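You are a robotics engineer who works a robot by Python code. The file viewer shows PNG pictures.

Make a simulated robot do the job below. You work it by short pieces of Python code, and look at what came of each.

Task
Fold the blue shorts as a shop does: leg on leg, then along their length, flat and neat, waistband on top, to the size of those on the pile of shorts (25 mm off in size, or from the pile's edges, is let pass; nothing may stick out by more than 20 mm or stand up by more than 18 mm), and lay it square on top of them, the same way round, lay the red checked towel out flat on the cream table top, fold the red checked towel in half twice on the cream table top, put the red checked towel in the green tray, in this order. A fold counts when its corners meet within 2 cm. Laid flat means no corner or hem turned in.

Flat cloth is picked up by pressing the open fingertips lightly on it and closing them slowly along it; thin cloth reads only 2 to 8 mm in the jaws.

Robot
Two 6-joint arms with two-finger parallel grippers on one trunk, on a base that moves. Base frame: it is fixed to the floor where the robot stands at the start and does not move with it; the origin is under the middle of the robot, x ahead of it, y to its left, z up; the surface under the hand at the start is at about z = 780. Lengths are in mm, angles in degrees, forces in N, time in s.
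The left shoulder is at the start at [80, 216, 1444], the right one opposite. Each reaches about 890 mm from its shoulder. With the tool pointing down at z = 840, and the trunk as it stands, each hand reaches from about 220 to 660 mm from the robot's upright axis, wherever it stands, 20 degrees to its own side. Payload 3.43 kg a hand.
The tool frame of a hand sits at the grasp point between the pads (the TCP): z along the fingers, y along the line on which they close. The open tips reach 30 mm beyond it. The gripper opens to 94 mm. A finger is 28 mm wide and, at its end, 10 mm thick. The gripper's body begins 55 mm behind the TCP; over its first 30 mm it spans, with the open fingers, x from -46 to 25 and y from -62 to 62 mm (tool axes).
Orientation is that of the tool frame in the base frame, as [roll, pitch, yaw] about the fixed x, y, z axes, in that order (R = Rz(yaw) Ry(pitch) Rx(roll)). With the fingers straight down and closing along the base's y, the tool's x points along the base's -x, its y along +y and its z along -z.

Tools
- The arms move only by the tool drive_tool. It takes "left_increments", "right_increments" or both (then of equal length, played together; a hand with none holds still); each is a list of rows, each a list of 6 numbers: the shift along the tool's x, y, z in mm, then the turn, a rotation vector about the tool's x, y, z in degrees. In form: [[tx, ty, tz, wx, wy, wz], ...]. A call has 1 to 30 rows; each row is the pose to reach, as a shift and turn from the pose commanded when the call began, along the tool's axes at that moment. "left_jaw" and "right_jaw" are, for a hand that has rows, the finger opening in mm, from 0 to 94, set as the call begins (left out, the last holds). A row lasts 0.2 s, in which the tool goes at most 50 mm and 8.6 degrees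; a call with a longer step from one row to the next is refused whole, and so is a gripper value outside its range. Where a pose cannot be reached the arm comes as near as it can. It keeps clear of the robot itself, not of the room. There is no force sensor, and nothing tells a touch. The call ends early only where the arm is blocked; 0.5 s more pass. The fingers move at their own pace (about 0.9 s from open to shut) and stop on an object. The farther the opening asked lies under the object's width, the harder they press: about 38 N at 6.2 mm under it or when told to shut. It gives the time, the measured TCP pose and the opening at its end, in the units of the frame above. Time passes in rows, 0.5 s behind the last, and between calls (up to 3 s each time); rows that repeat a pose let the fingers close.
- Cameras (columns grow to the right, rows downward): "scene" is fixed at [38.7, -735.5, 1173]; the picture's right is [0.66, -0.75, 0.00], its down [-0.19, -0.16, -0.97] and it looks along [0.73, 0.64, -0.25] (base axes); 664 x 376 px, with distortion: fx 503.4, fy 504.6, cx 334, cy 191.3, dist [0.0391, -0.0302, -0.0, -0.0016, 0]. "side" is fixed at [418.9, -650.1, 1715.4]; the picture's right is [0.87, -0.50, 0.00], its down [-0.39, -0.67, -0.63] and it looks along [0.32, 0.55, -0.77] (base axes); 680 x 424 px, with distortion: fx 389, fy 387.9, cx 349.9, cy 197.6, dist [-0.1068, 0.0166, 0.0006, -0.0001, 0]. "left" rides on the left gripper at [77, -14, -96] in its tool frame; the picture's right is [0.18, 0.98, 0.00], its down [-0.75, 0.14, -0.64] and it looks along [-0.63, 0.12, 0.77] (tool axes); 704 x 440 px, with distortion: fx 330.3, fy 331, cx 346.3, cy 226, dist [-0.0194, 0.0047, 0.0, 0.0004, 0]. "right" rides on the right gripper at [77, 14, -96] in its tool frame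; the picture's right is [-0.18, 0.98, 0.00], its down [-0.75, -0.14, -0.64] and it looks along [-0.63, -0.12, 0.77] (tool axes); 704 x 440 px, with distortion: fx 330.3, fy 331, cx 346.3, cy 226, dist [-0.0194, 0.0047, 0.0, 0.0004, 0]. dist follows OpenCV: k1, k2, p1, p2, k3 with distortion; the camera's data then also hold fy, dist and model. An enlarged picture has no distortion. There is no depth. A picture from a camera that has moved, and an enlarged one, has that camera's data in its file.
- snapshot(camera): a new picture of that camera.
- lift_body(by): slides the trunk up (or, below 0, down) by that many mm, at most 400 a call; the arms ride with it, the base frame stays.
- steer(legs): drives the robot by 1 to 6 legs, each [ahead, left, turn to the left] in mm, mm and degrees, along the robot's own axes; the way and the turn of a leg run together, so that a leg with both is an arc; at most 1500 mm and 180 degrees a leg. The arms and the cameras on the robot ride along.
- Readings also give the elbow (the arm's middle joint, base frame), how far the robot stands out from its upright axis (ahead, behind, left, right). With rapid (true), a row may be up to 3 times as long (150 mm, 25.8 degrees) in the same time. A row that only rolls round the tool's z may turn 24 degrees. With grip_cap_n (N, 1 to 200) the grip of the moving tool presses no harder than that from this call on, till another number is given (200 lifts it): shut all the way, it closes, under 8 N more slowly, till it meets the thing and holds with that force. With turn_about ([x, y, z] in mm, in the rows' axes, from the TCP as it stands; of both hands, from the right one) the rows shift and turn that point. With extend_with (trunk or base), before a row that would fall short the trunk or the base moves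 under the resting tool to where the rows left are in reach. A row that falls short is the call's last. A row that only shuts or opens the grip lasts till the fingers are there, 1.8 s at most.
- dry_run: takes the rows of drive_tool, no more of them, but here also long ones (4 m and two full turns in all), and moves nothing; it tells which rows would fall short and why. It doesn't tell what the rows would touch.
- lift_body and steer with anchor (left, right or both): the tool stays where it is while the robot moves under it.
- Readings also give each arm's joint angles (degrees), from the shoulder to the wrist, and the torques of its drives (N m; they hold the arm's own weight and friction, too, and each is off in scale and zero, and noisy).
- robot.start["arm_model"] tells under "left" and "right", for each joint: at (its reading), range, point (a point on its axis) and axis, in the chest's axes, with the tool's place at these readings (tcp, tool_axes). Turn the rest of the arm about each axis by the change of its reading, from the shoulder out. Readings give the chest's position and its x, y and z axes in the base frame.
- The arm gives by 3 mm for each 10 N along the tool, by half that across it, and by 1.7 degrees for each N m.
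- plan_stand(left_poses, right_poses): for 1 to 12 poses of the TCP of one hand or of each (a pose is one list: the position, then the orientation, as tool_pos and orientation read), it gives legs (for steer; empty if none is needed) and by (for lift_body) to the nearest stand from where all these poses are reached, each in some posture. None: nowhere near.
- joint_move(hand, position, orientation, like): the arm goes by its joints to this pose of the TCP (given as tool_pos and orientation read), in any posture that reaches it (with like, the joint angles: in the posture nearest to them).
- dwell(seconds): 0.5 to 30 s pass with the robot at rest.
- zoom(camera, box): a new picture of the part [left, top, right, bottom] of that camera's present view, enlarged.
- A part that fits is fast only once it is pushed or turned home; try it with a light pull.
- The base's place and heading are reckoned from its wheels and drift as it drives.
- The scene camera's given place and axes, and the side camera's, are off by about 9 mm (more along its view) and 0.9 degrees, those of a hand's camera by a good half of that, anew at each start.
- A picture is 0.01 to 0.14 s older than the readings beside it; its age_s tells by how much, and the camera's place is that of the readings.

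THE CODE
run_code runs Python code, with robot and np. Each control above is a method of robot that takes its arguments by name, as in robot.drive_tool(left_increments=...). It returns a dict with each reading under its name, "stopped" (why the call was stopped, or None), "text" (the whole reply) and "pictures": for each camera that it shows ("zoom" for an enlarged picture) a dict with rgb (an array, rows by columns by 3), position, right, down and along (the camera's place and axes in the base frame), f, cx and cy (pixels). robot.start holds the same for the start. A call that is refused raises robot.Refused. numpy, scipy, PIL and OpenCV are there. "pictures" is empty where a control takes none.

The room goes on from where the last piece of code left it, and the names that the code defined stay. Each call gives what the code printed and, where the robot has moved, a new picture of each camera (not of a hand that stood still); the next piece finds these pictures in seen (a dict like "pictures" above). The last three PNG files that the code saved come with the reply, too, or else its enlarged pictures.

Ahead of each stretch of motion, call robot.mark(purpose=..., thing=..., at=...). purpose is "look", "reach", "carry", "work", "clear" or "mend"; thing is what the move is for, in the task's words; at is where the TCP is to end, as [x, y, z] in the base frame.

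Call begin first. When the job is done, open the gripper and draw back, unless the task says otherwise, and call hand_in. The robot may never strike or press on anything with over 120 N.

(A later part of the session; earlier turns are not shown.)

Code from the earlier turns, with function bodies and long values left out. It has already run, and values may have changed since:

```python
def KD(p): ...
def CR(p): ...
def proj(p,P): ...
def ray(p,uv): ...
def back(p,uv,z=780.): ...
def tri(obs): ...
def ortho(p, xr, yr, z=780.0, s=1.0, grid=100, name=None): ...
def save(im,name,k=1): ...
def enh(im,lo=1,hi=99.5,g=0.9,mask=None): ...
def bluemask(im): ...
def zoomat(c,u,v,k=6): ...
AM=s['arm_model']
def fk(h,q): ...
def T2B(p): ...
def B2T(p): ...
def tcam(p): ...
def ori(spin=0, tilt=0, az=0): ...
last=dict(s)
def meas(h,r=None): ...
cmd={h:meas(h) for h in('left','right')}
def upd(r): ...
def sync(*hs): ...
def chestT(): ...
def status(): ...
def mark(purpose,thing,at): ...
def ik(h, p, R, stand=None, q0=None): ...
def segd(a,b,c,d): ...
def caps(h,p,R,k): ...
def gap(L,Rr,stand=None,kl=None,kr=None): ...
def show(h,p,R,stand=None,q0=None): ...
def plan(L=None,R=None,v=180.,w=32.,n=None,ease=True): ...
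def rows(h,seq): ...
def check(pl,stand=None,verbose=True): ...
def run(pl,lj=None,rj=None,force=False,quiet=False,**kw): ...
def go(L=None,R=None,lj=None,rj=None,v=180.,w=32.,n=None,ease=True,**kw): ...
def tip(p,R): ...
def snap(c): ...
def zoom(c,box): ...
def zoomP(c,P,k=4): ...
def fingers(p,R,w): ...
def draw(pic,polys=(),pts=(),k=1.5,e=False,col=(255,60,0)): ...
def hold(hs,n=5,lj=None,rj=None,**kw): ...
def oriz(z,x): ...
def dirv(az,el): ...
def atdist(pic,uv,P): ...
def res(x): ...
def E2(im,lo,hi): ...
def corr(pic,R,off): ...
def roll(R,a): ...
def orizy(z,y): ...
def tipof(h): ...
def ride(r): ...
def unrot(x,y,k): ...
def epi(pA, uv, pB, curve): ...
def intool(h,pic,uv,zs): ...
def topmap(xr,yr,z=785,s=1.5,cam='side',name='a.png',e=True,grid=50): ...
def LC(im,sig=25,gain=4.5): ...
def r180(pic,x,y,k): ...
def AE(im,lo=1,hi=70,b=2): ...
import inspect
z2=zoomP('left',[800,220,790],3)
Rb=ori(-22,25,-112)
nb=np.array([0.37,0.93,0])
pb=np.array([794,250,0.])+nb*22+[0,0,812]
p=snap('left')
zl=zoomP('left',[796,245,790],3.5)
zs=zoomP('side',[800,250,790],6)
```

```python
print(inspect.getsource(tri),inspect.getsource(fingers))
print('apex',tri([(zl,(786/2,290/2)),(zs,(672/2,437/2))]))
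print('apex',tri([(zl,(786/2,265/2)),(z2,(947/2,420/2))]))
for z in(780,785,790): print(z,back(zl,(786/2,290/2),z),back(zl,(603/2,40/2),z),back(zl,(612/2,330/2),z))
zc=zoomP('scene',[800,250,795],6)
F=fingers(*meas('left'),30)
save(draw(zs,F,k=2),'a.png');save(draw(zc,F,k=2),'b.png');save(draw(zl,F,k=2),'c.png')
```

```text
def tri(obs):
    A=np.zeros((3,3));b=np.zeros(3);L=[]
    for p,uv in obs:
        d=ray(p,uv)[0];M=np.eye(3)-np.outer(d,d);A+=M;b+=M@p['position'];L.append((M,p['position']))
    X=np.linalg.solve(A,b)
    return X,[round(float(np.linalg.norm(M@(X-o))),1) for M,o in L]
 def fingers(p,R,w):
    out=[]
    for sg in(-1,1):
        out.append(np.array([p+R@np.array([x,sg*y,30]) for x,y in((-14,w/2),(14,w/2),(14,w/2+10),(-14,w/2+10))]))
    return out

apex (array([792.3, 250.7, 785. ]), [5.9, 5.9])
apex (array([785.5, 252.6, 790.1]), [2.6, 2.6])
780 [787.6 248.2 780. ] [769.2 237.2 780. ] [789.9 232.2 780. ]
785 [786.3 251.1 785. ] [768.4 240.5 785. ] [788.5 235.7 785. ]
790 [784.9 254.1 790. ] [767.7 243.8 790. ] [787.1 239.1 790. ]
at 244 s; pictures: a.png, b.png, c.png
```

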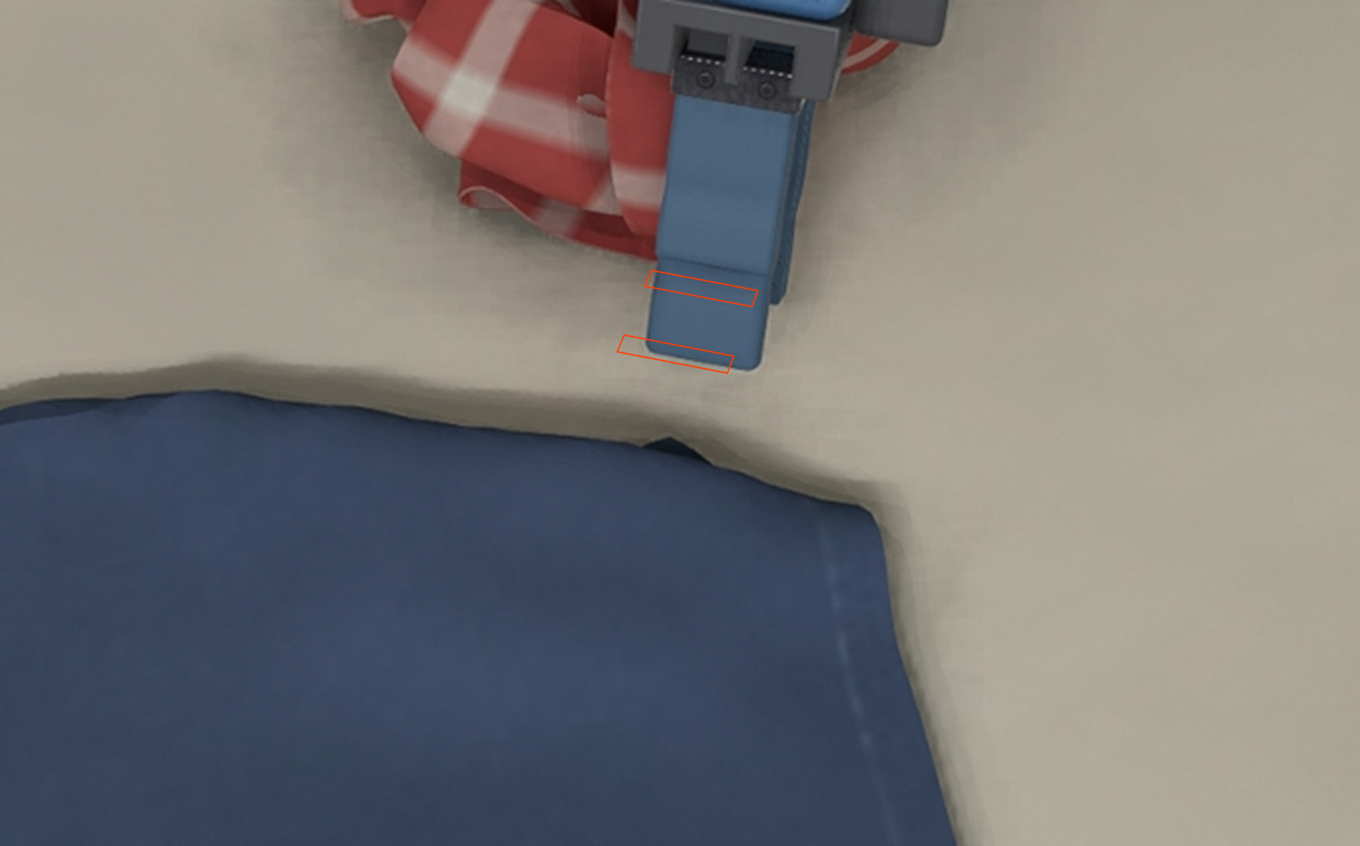

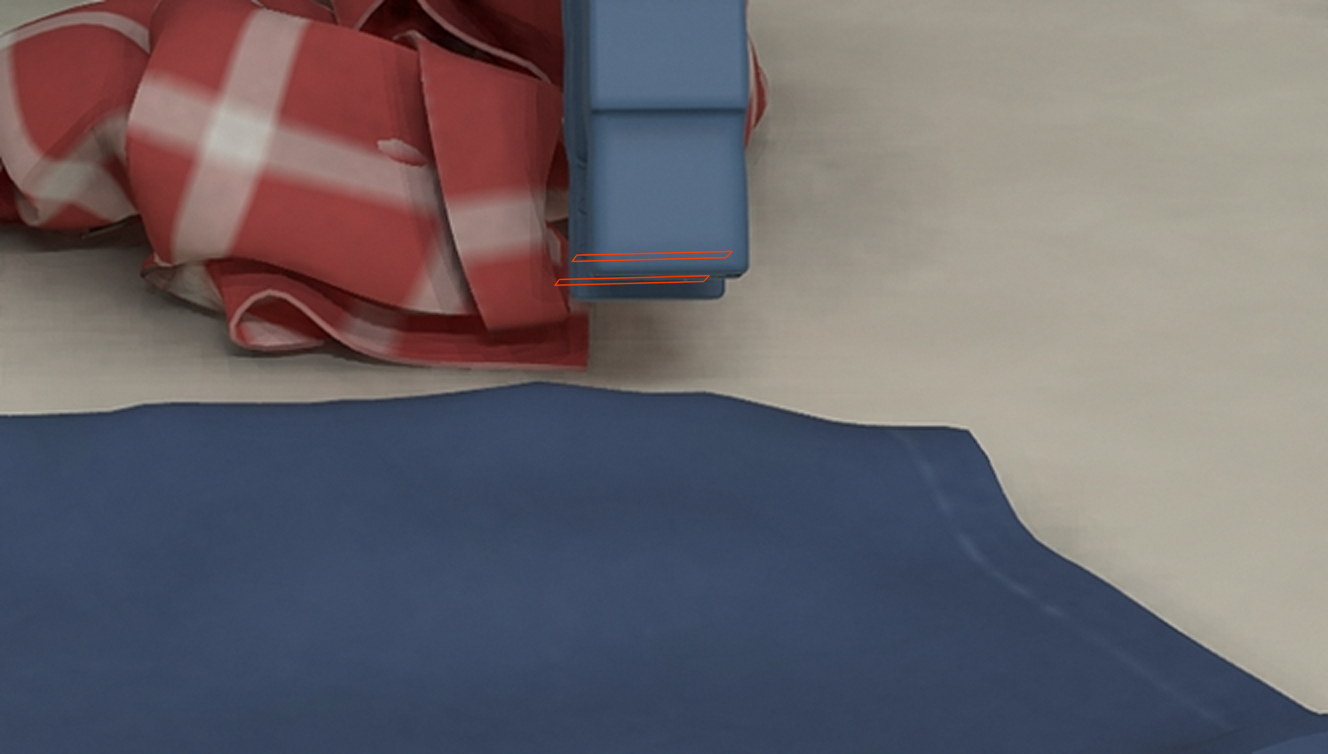

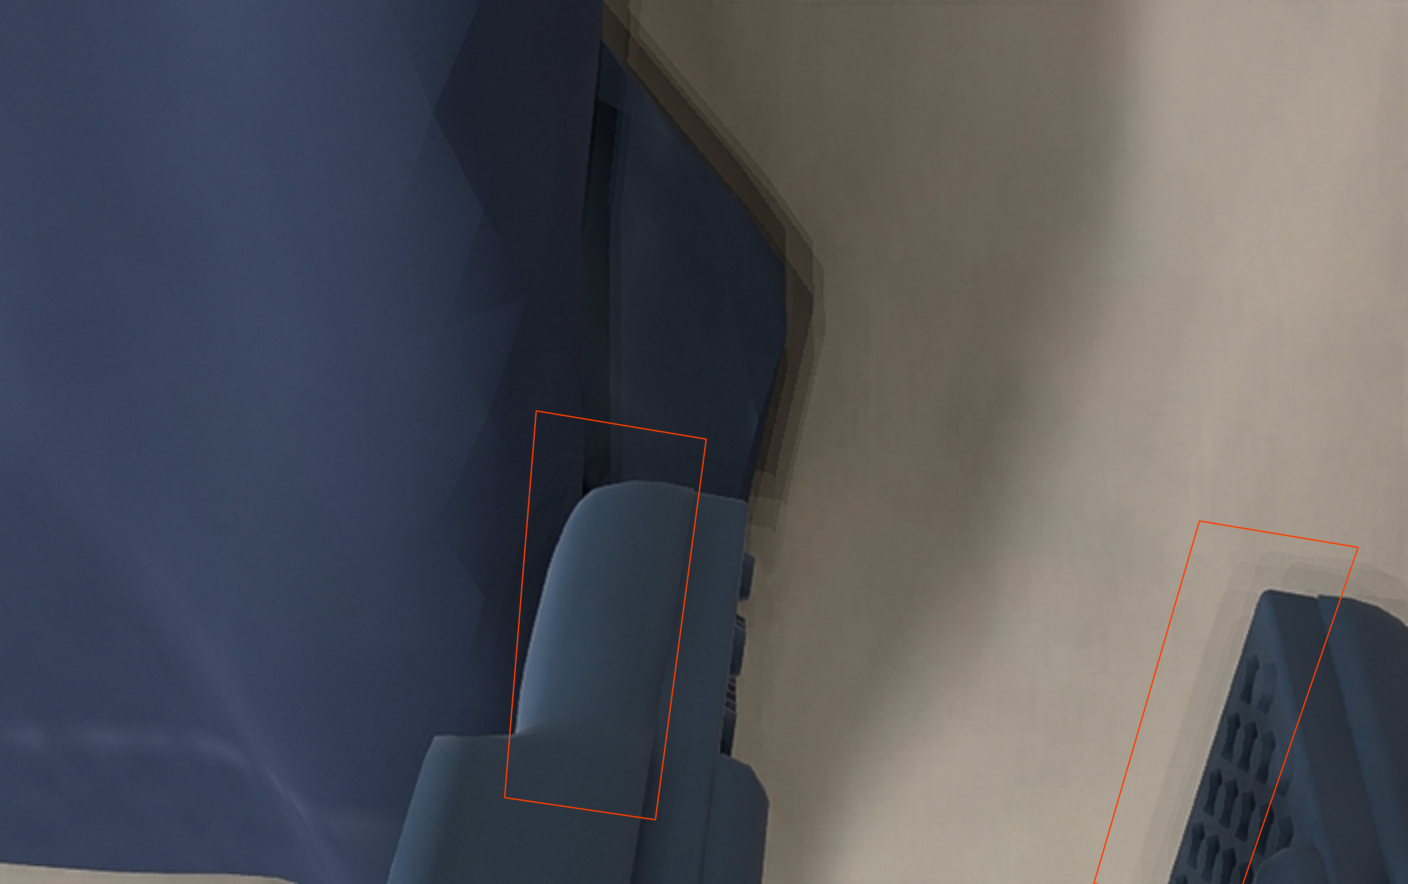

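```python
A=np.array([789,251,0.]);Z=lambda z:np.array([0,0,z],float)
mark('reach','blue shorts: tucked hem corner',A-6*nb+Z(810))
go(L=[tip(A+9*nb+Z(791),Rb),tip(A-7*nb+Z(789),ori(-22,22,-112)),tip(A-6*nb+Z(780),ori(-22,7,-112))],v=50,w=25)
p=snap('left');
zl=zoomP('left',[796,245,790],3);save(zl['rgb'],'b.png',2)
```

```text
left rows 9 margin 11 (j6 row 0) Dmax 641 elbow zmin 1029 dq 5 q end [ 40.  19.   0.  74.   6. -98. -37.]
arm gap 287 row 8
left [787.9 247.3 812. ] err [-0.2 -1.5  2.2] ang 0.6 w 30.0 q [40.2, 19.2, 0.0, 75.3, 5.4, -98.3, -36.6]
right [ 415.2 -173.2  818.4] err [-1.3  0.6 -0.3] ang 0.2 w 3.1 q [-18.5, -15.4, 0.0, 111.7, 30.1, -99.0, -2.3]
chest [ 176.4  -17.7 1357.8] hdg -24.7 t 245.6 stopped None
at 246 s; pictures: scene, left, side, b.png
```

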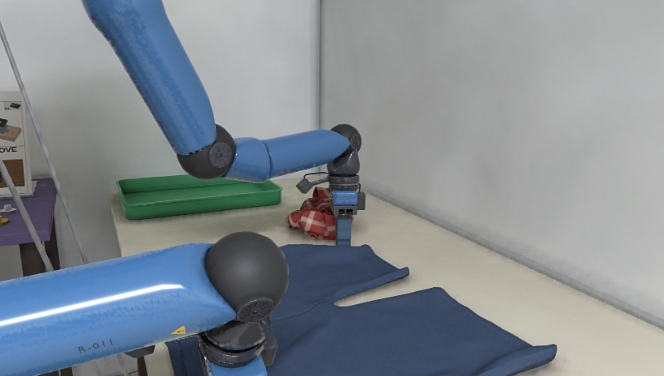

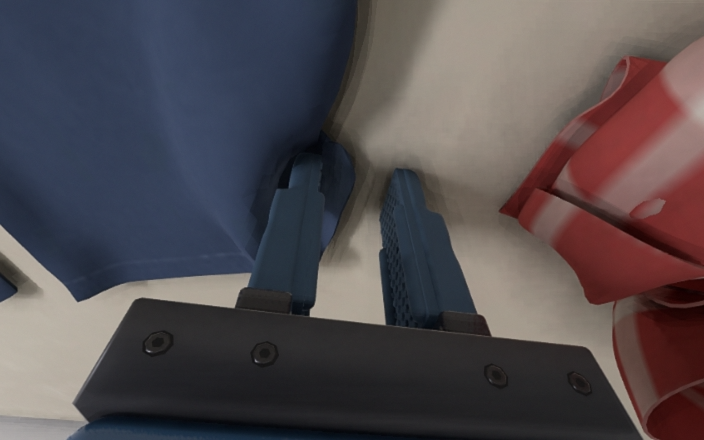

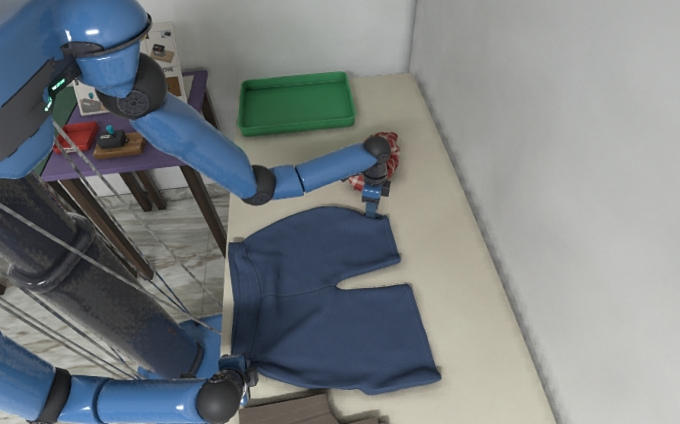

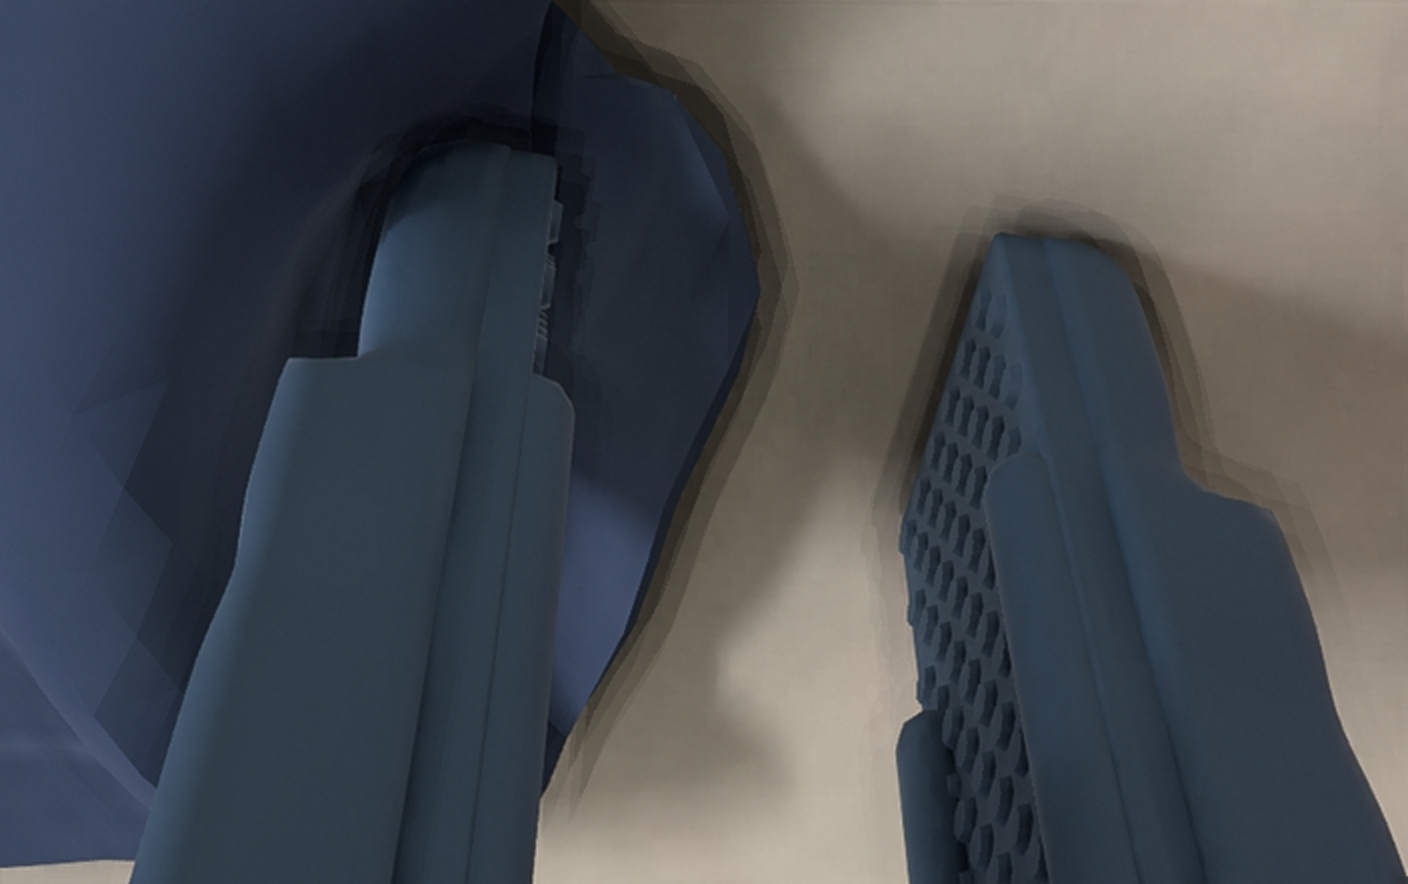

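```python
mark('mend','blue shorts: tucked hem corner',[815,280,850])
go(L=[tip(A-6*nb+Z(779),ori(-22,7,-112))],n=6,lj=0,quiet=True);print(last['left_gripper_opening'] if 'left_gripper_opening' in last else [k for k in last])
go(L=[tip(A+14*nb+Z(800),ori(-20,10,-100)),tip([812,278,815],ori(-12,15,-80))],v=80)
zl=zoom('left',[150,0,550,250]);save(zl['rgb'],'b.png',2)
topmap((640,920),(120,400),z=785,s=3.5,name='c.png',e=True,grid=25)
```

```text
['stopped', 'text', 'time', 'left_tool_pos', 'left_orientation', 'left_width', 'left_joint angles', 'left_joint torques', 'left_elbow', 'right_tool_pos', 'right_orientation', 'right_width', 'right_joint angles', 'right_joint torques', 'right_elbow', 'trunk travel left (down, up)', 'robot x, y, heading', 'stands out', 'chest position', 'chest axes', 'pictures', 'arm_model', "right joints allow a turn about the tool's z of", "left joints allow a turn about the tool's z of"]
left rows 5 margin 14 (j6 row 2) Dmax 593 elbow zmin 1031 dq 3 q end [  47.   24.    0.   72.   15. -100.  -33.]
arm gap 291 row 0
left [812.2 287.1 842.8] err [ 1.6  1.4 -1.2] ang 0.3 w 1.9 q [47.4, 23.9, 0.0, 72.7, 14.6, -99.7, -32.5]
right [ 416.4 -173.2  817.9] err [-0.1  0.6 -0.8] ang 0.2 w 3.1 q [-18.5, -15.4, 0.0, 111.8, 30.1, -99.1, -2.2]
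chest [ 178.8  -18.3 1356.3] hdg -24.7 t 248.8 stopped None
at 249 s; pictures: scene, left, side, b.png, c.png
```

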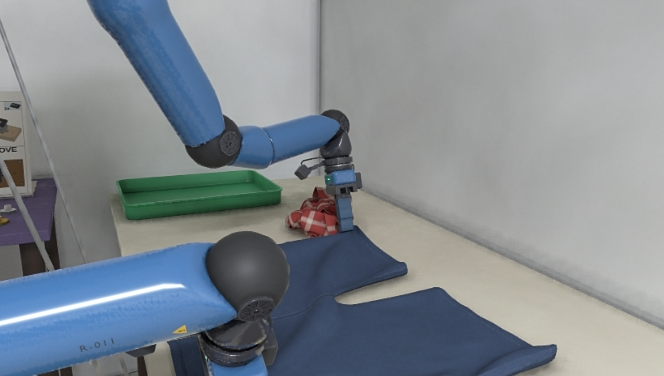

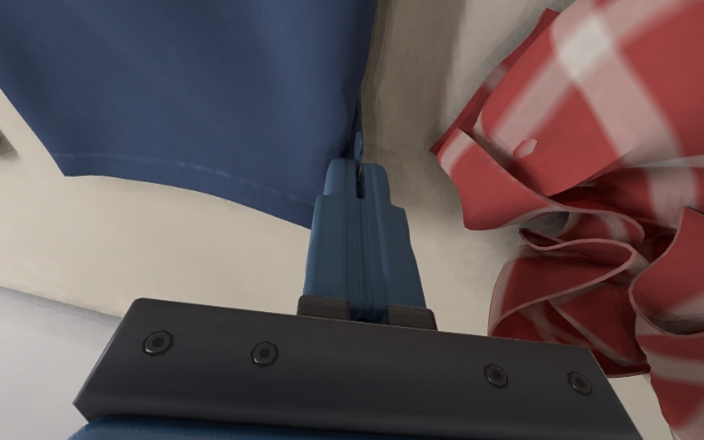

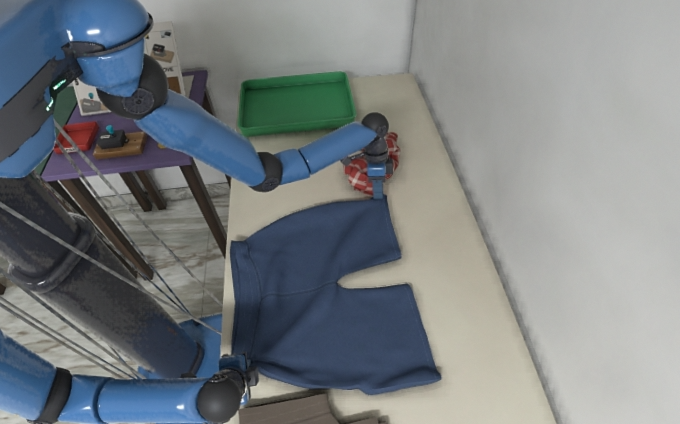

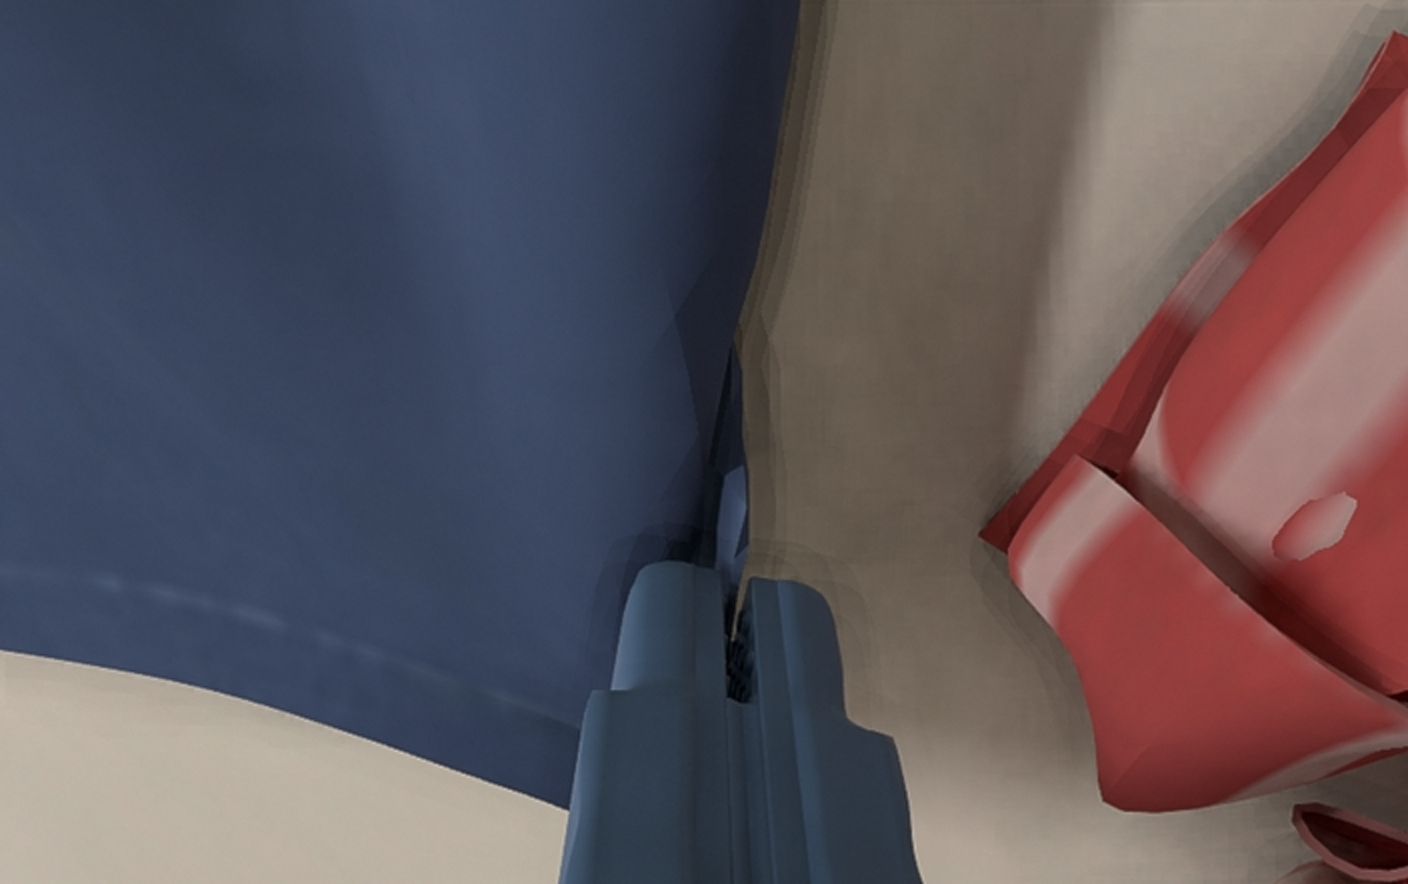

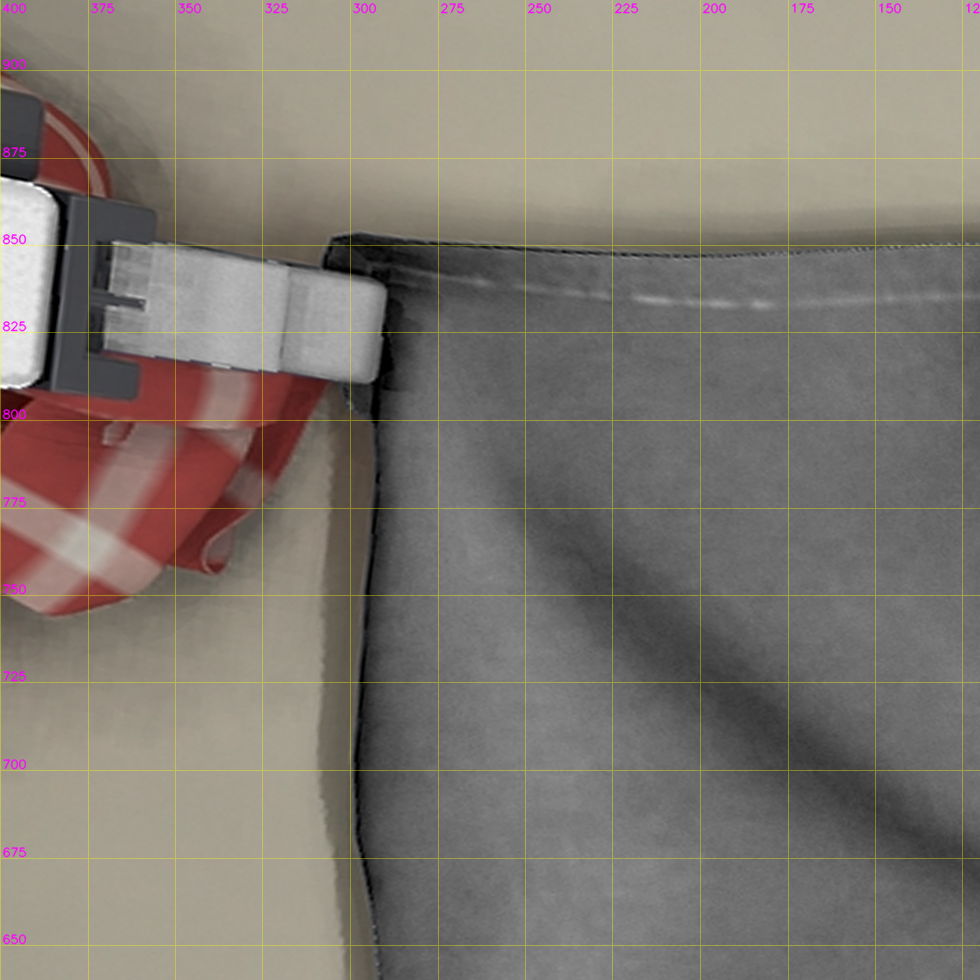

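```python
zs=zoomP('side',[810,270,800],6);save(zs['rgb'],'a.png',2)
zc=zoomP('scene',[800,250,800],5);save(zc['rgb'],'b.png',2)
topmap((340,960),(-350,420),z=785,s=1.5,name='c.png',e=True)
```

```text
at 249 s; pictures: a.png, b.png, c.png
```

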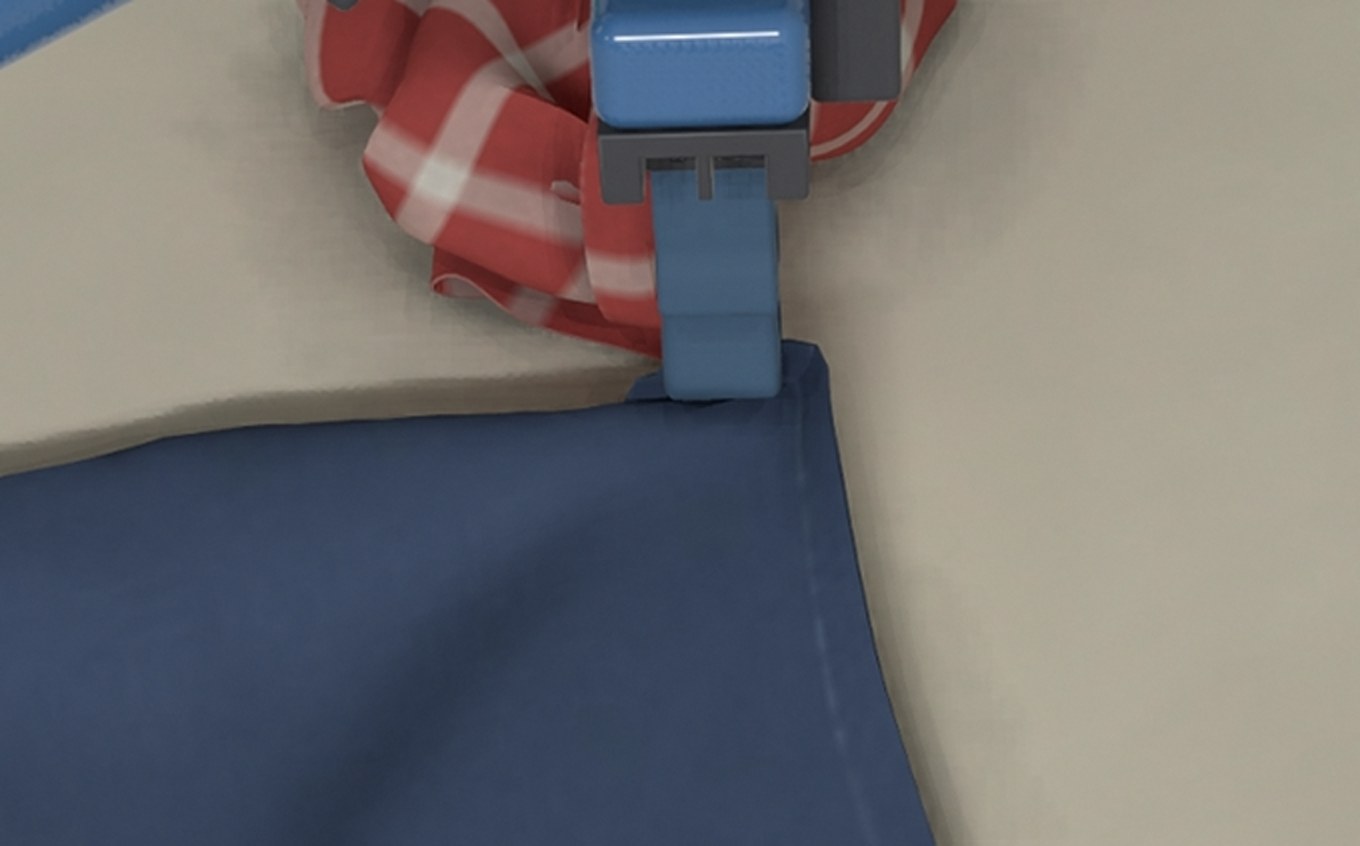

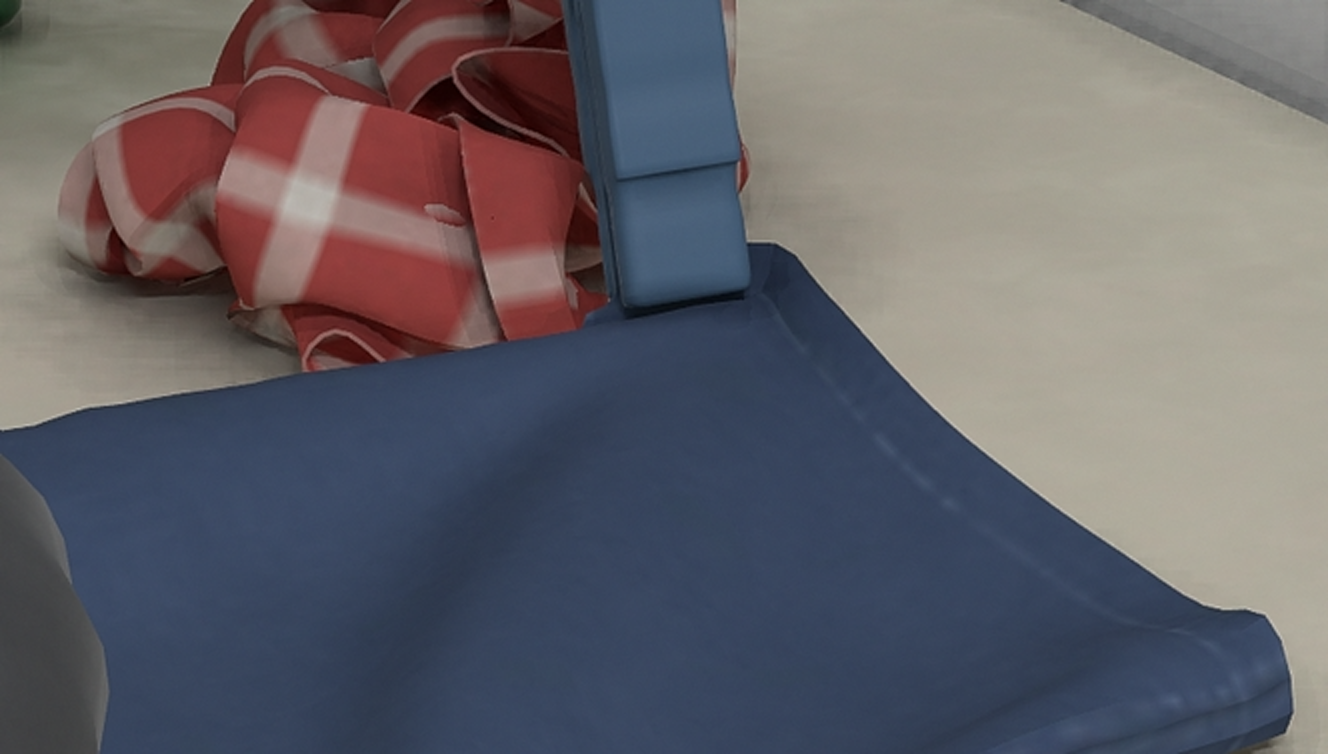

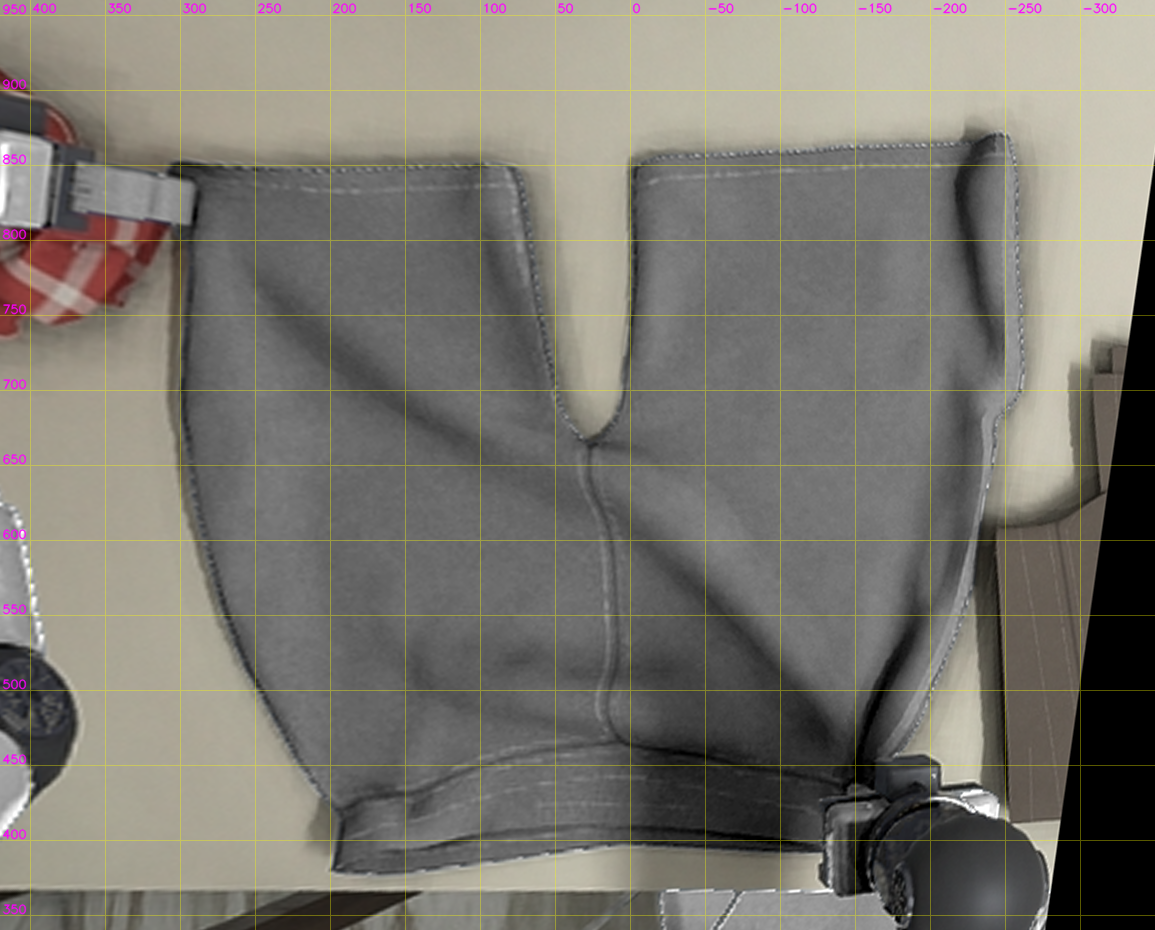

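```python
mark('mend','blue shorts: tucked hem corner',[815,290,850])
Rb2=ori(-5,22,-85)
go(L=[tip([810,274,794],ori(-8,18,-85))],v=70,quiet=True)
go(L=[tip([810,275,795],ori(-8,18,-85)),tip([810,283,806],Rb2),tip([812,300,835],Rb2)],lj=32,v=45)
p=snap('left');zl=zoom('left',[150,0,550,250]);save(zl['rgb'],'b.png',2)
topmap((640,920),(120,400),z=785,s=3.5,name='c.png',e=True,grid=25)
```

```text
left rows 7 margin 11 (j6 row 6) Dmax 612 elbow zmin 1045 dq 2 q end [  52.   28.    0.   68.   21. -104.  -29.]
arm gap 301 row 0
left [811.6 310.8 862.2] err [ 0.6 -0.4 -0.6] ang 0.3 w 32.1 q [52.4, 28.3, 0.0, 67.5, 20.8, -103.5, -29.2]
right [ 416.3 -173.3  817.7] err [-0.2  0.6 -1. ] ang 0.2 w 3.1 q [-18.5, -15.4, 0.0, 111.8, 30.1, -99.1, -2.2]
chest [ 178.6  -18.4 1356.3] hdg -24.7 t 252.3 stopped None
at 252 s; pictures: scene, left, side, b.png, c.png
```

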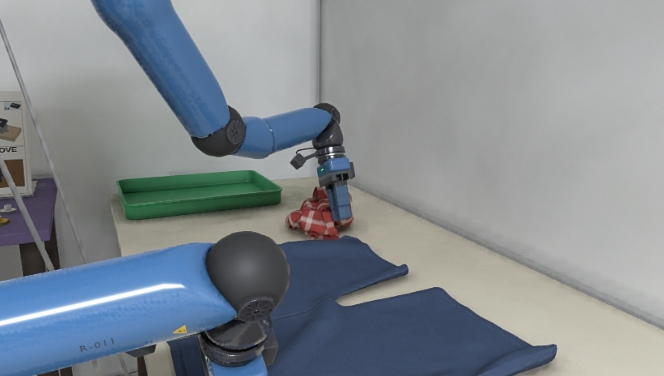

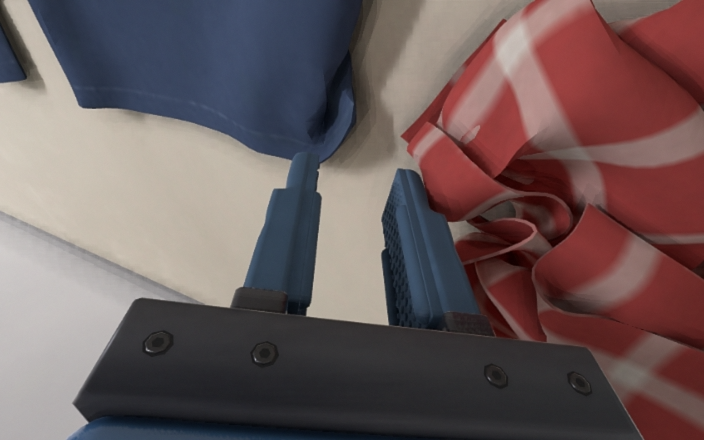

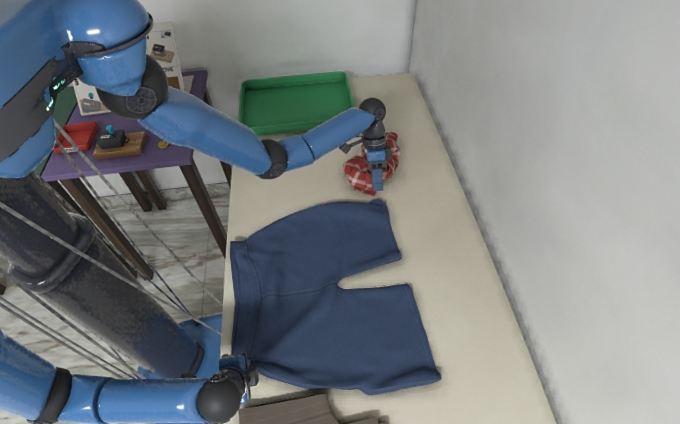

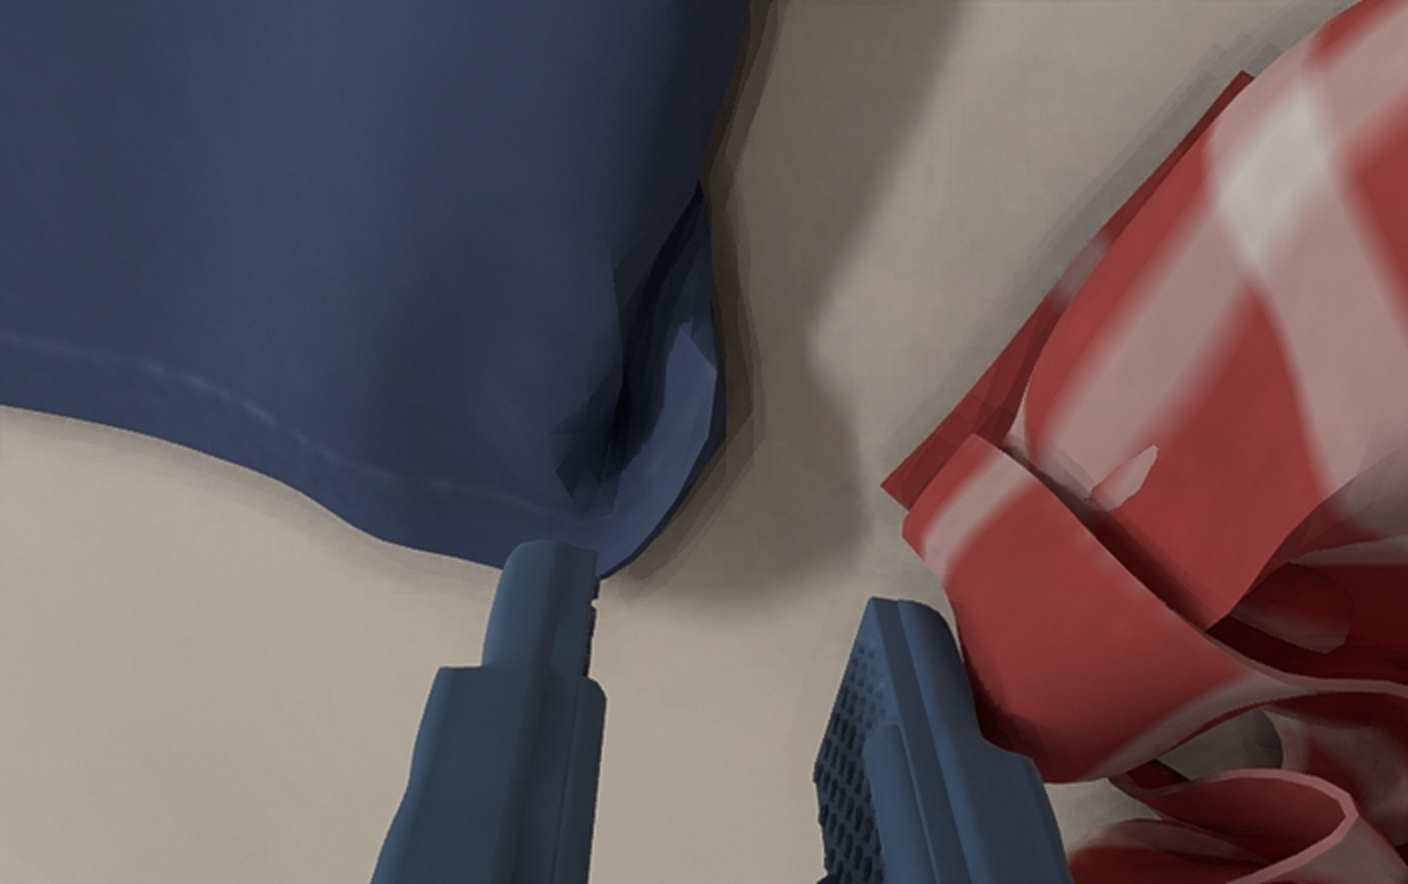

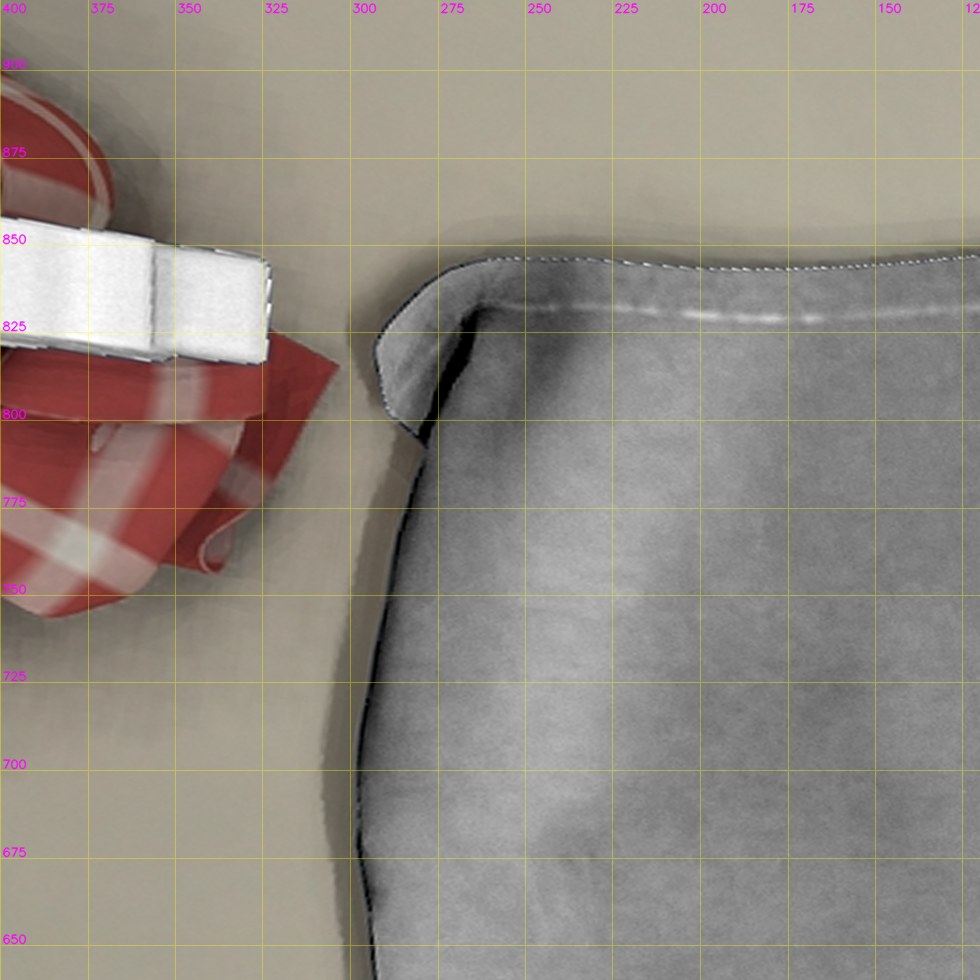

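```python
zs=zoomP('side',[810,270,800],6);zc=zoomP('scene',[800,260,800],6)
save(zs['rgb'],'a.png',2);save(zc['rgb'],'b.png',2)
for z in(785,795,805):
    print(z,[np.round(back(zl,np.array(q)/2,z)[:2]) for q in((690,325),(718,372),(720,440),(610,575),(620,420),(700,185))])
```

```text
785 [array([793., 280.]), array([799., 286.]), array([809., 287.]), array([839., 269.]), array([810., 270.]), array([774., 280.])]
795 [array([789., 284.]), array([794., 289.]), array([804., 290.]), array([833., 274.]), array([805., 274.]), array([771., 284.])]
805 [array([785., 288.]), array([790., 292.]), array([800., 294.]), array([826., 278.]), array([800., 278.]), array([768., 288.])]
at 252 s; pictures: a.png, b.png
```

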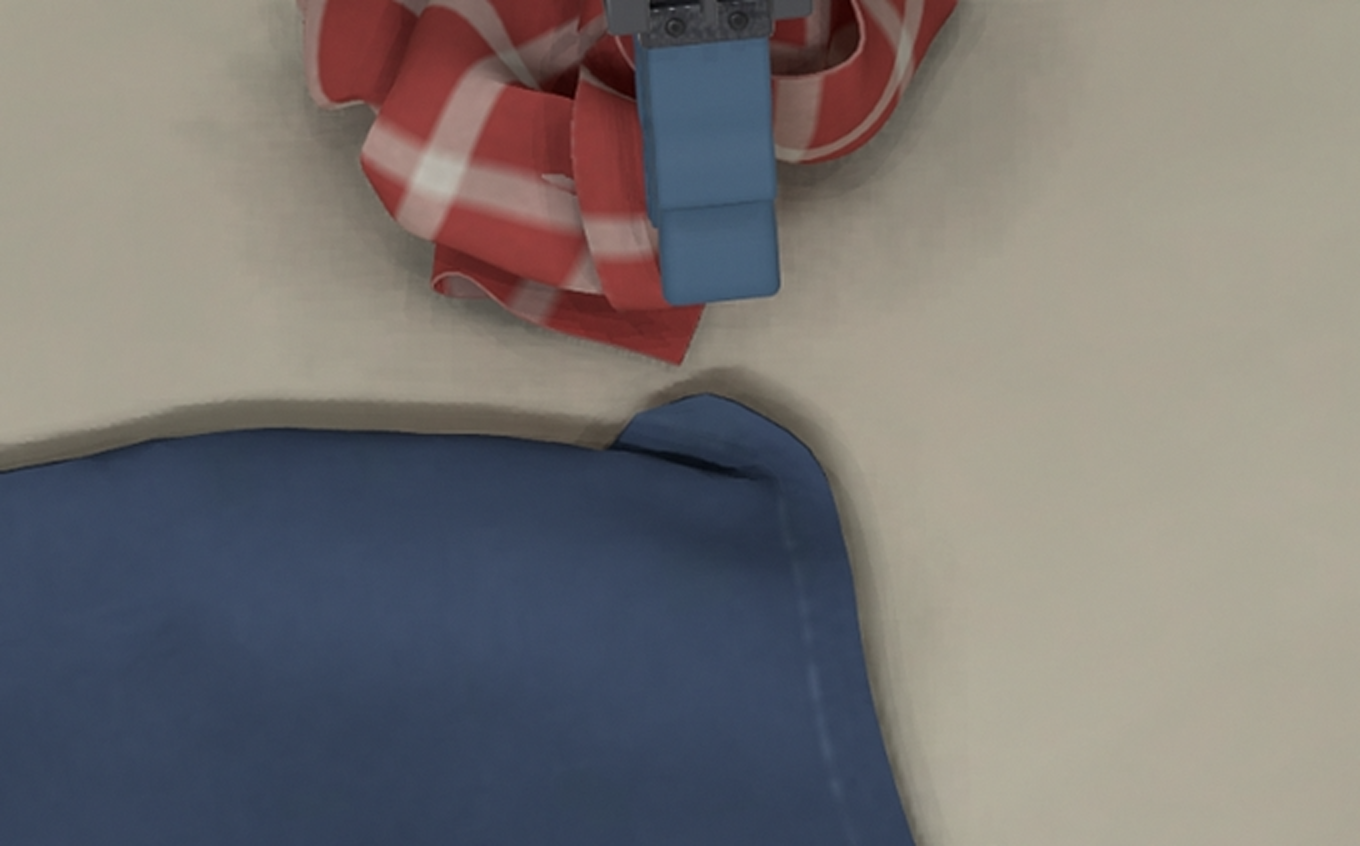

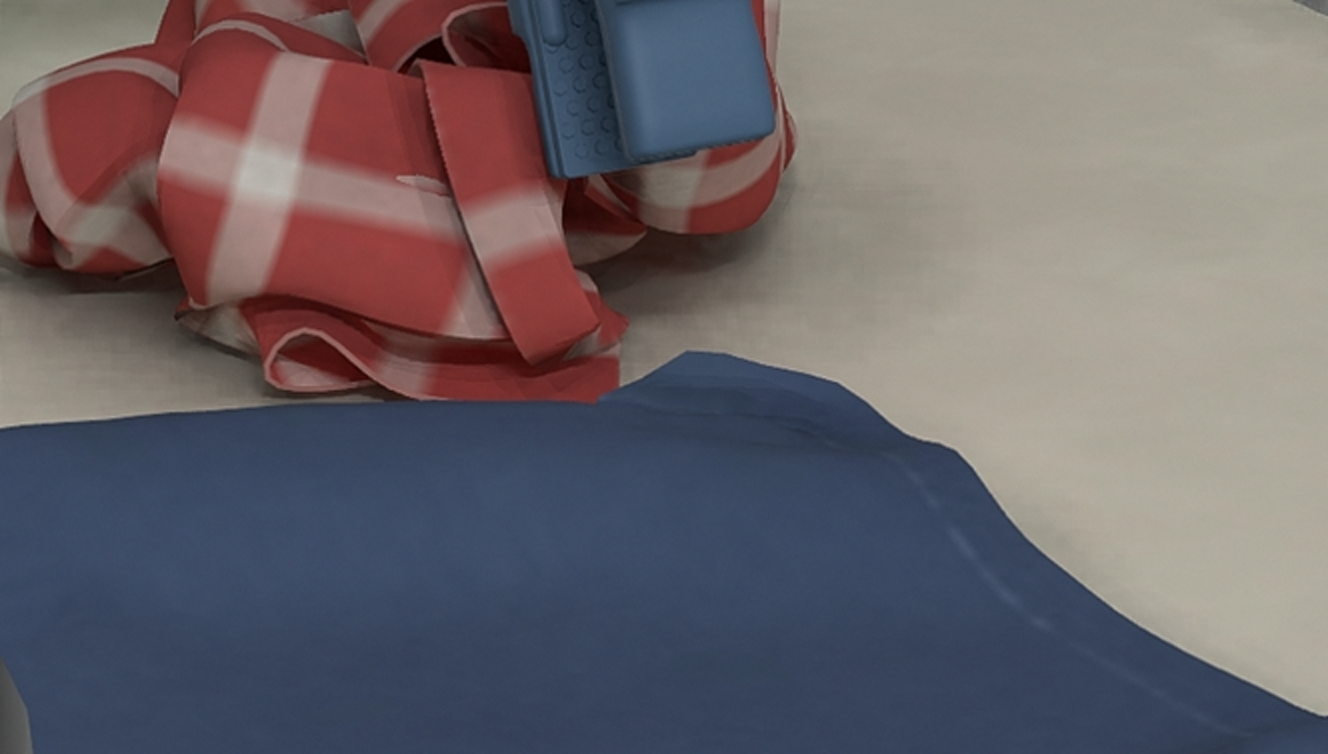

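```python
mark('mend','blue shorts: tucked hem corner',[836,303,840])
go(L=[tip([801,288,812],ori(0,20,-90)),tip([799,284,790],ori(0,14,-90))],lj=25,v=70,quiet=True)
zl=zoom('left',[150,0,550,250]);save(zl['rgb'],'a.png',2)
status()
```

```text
left [800.1 292.4 817.4] err [ 1.1  1.2 -1.7] ang 0.0 w 24.9 q [47.9, 23.8, 0.0, 68.5, 13.0, -97.6, -22.1]
right [ 416.4 -173.4  817.7] err [-0.2  0.5 -1. ] ang 0.2 w 3.1 q [-18.5, -15.4, 0.0, 111.8, 30.1, -99.0, -2.3]
chest [ 178.7  -18.5 1356.3] hdg -24.7 t 253.8 stopped None
at 254 s; pictures: scene, left, side, a.png
```

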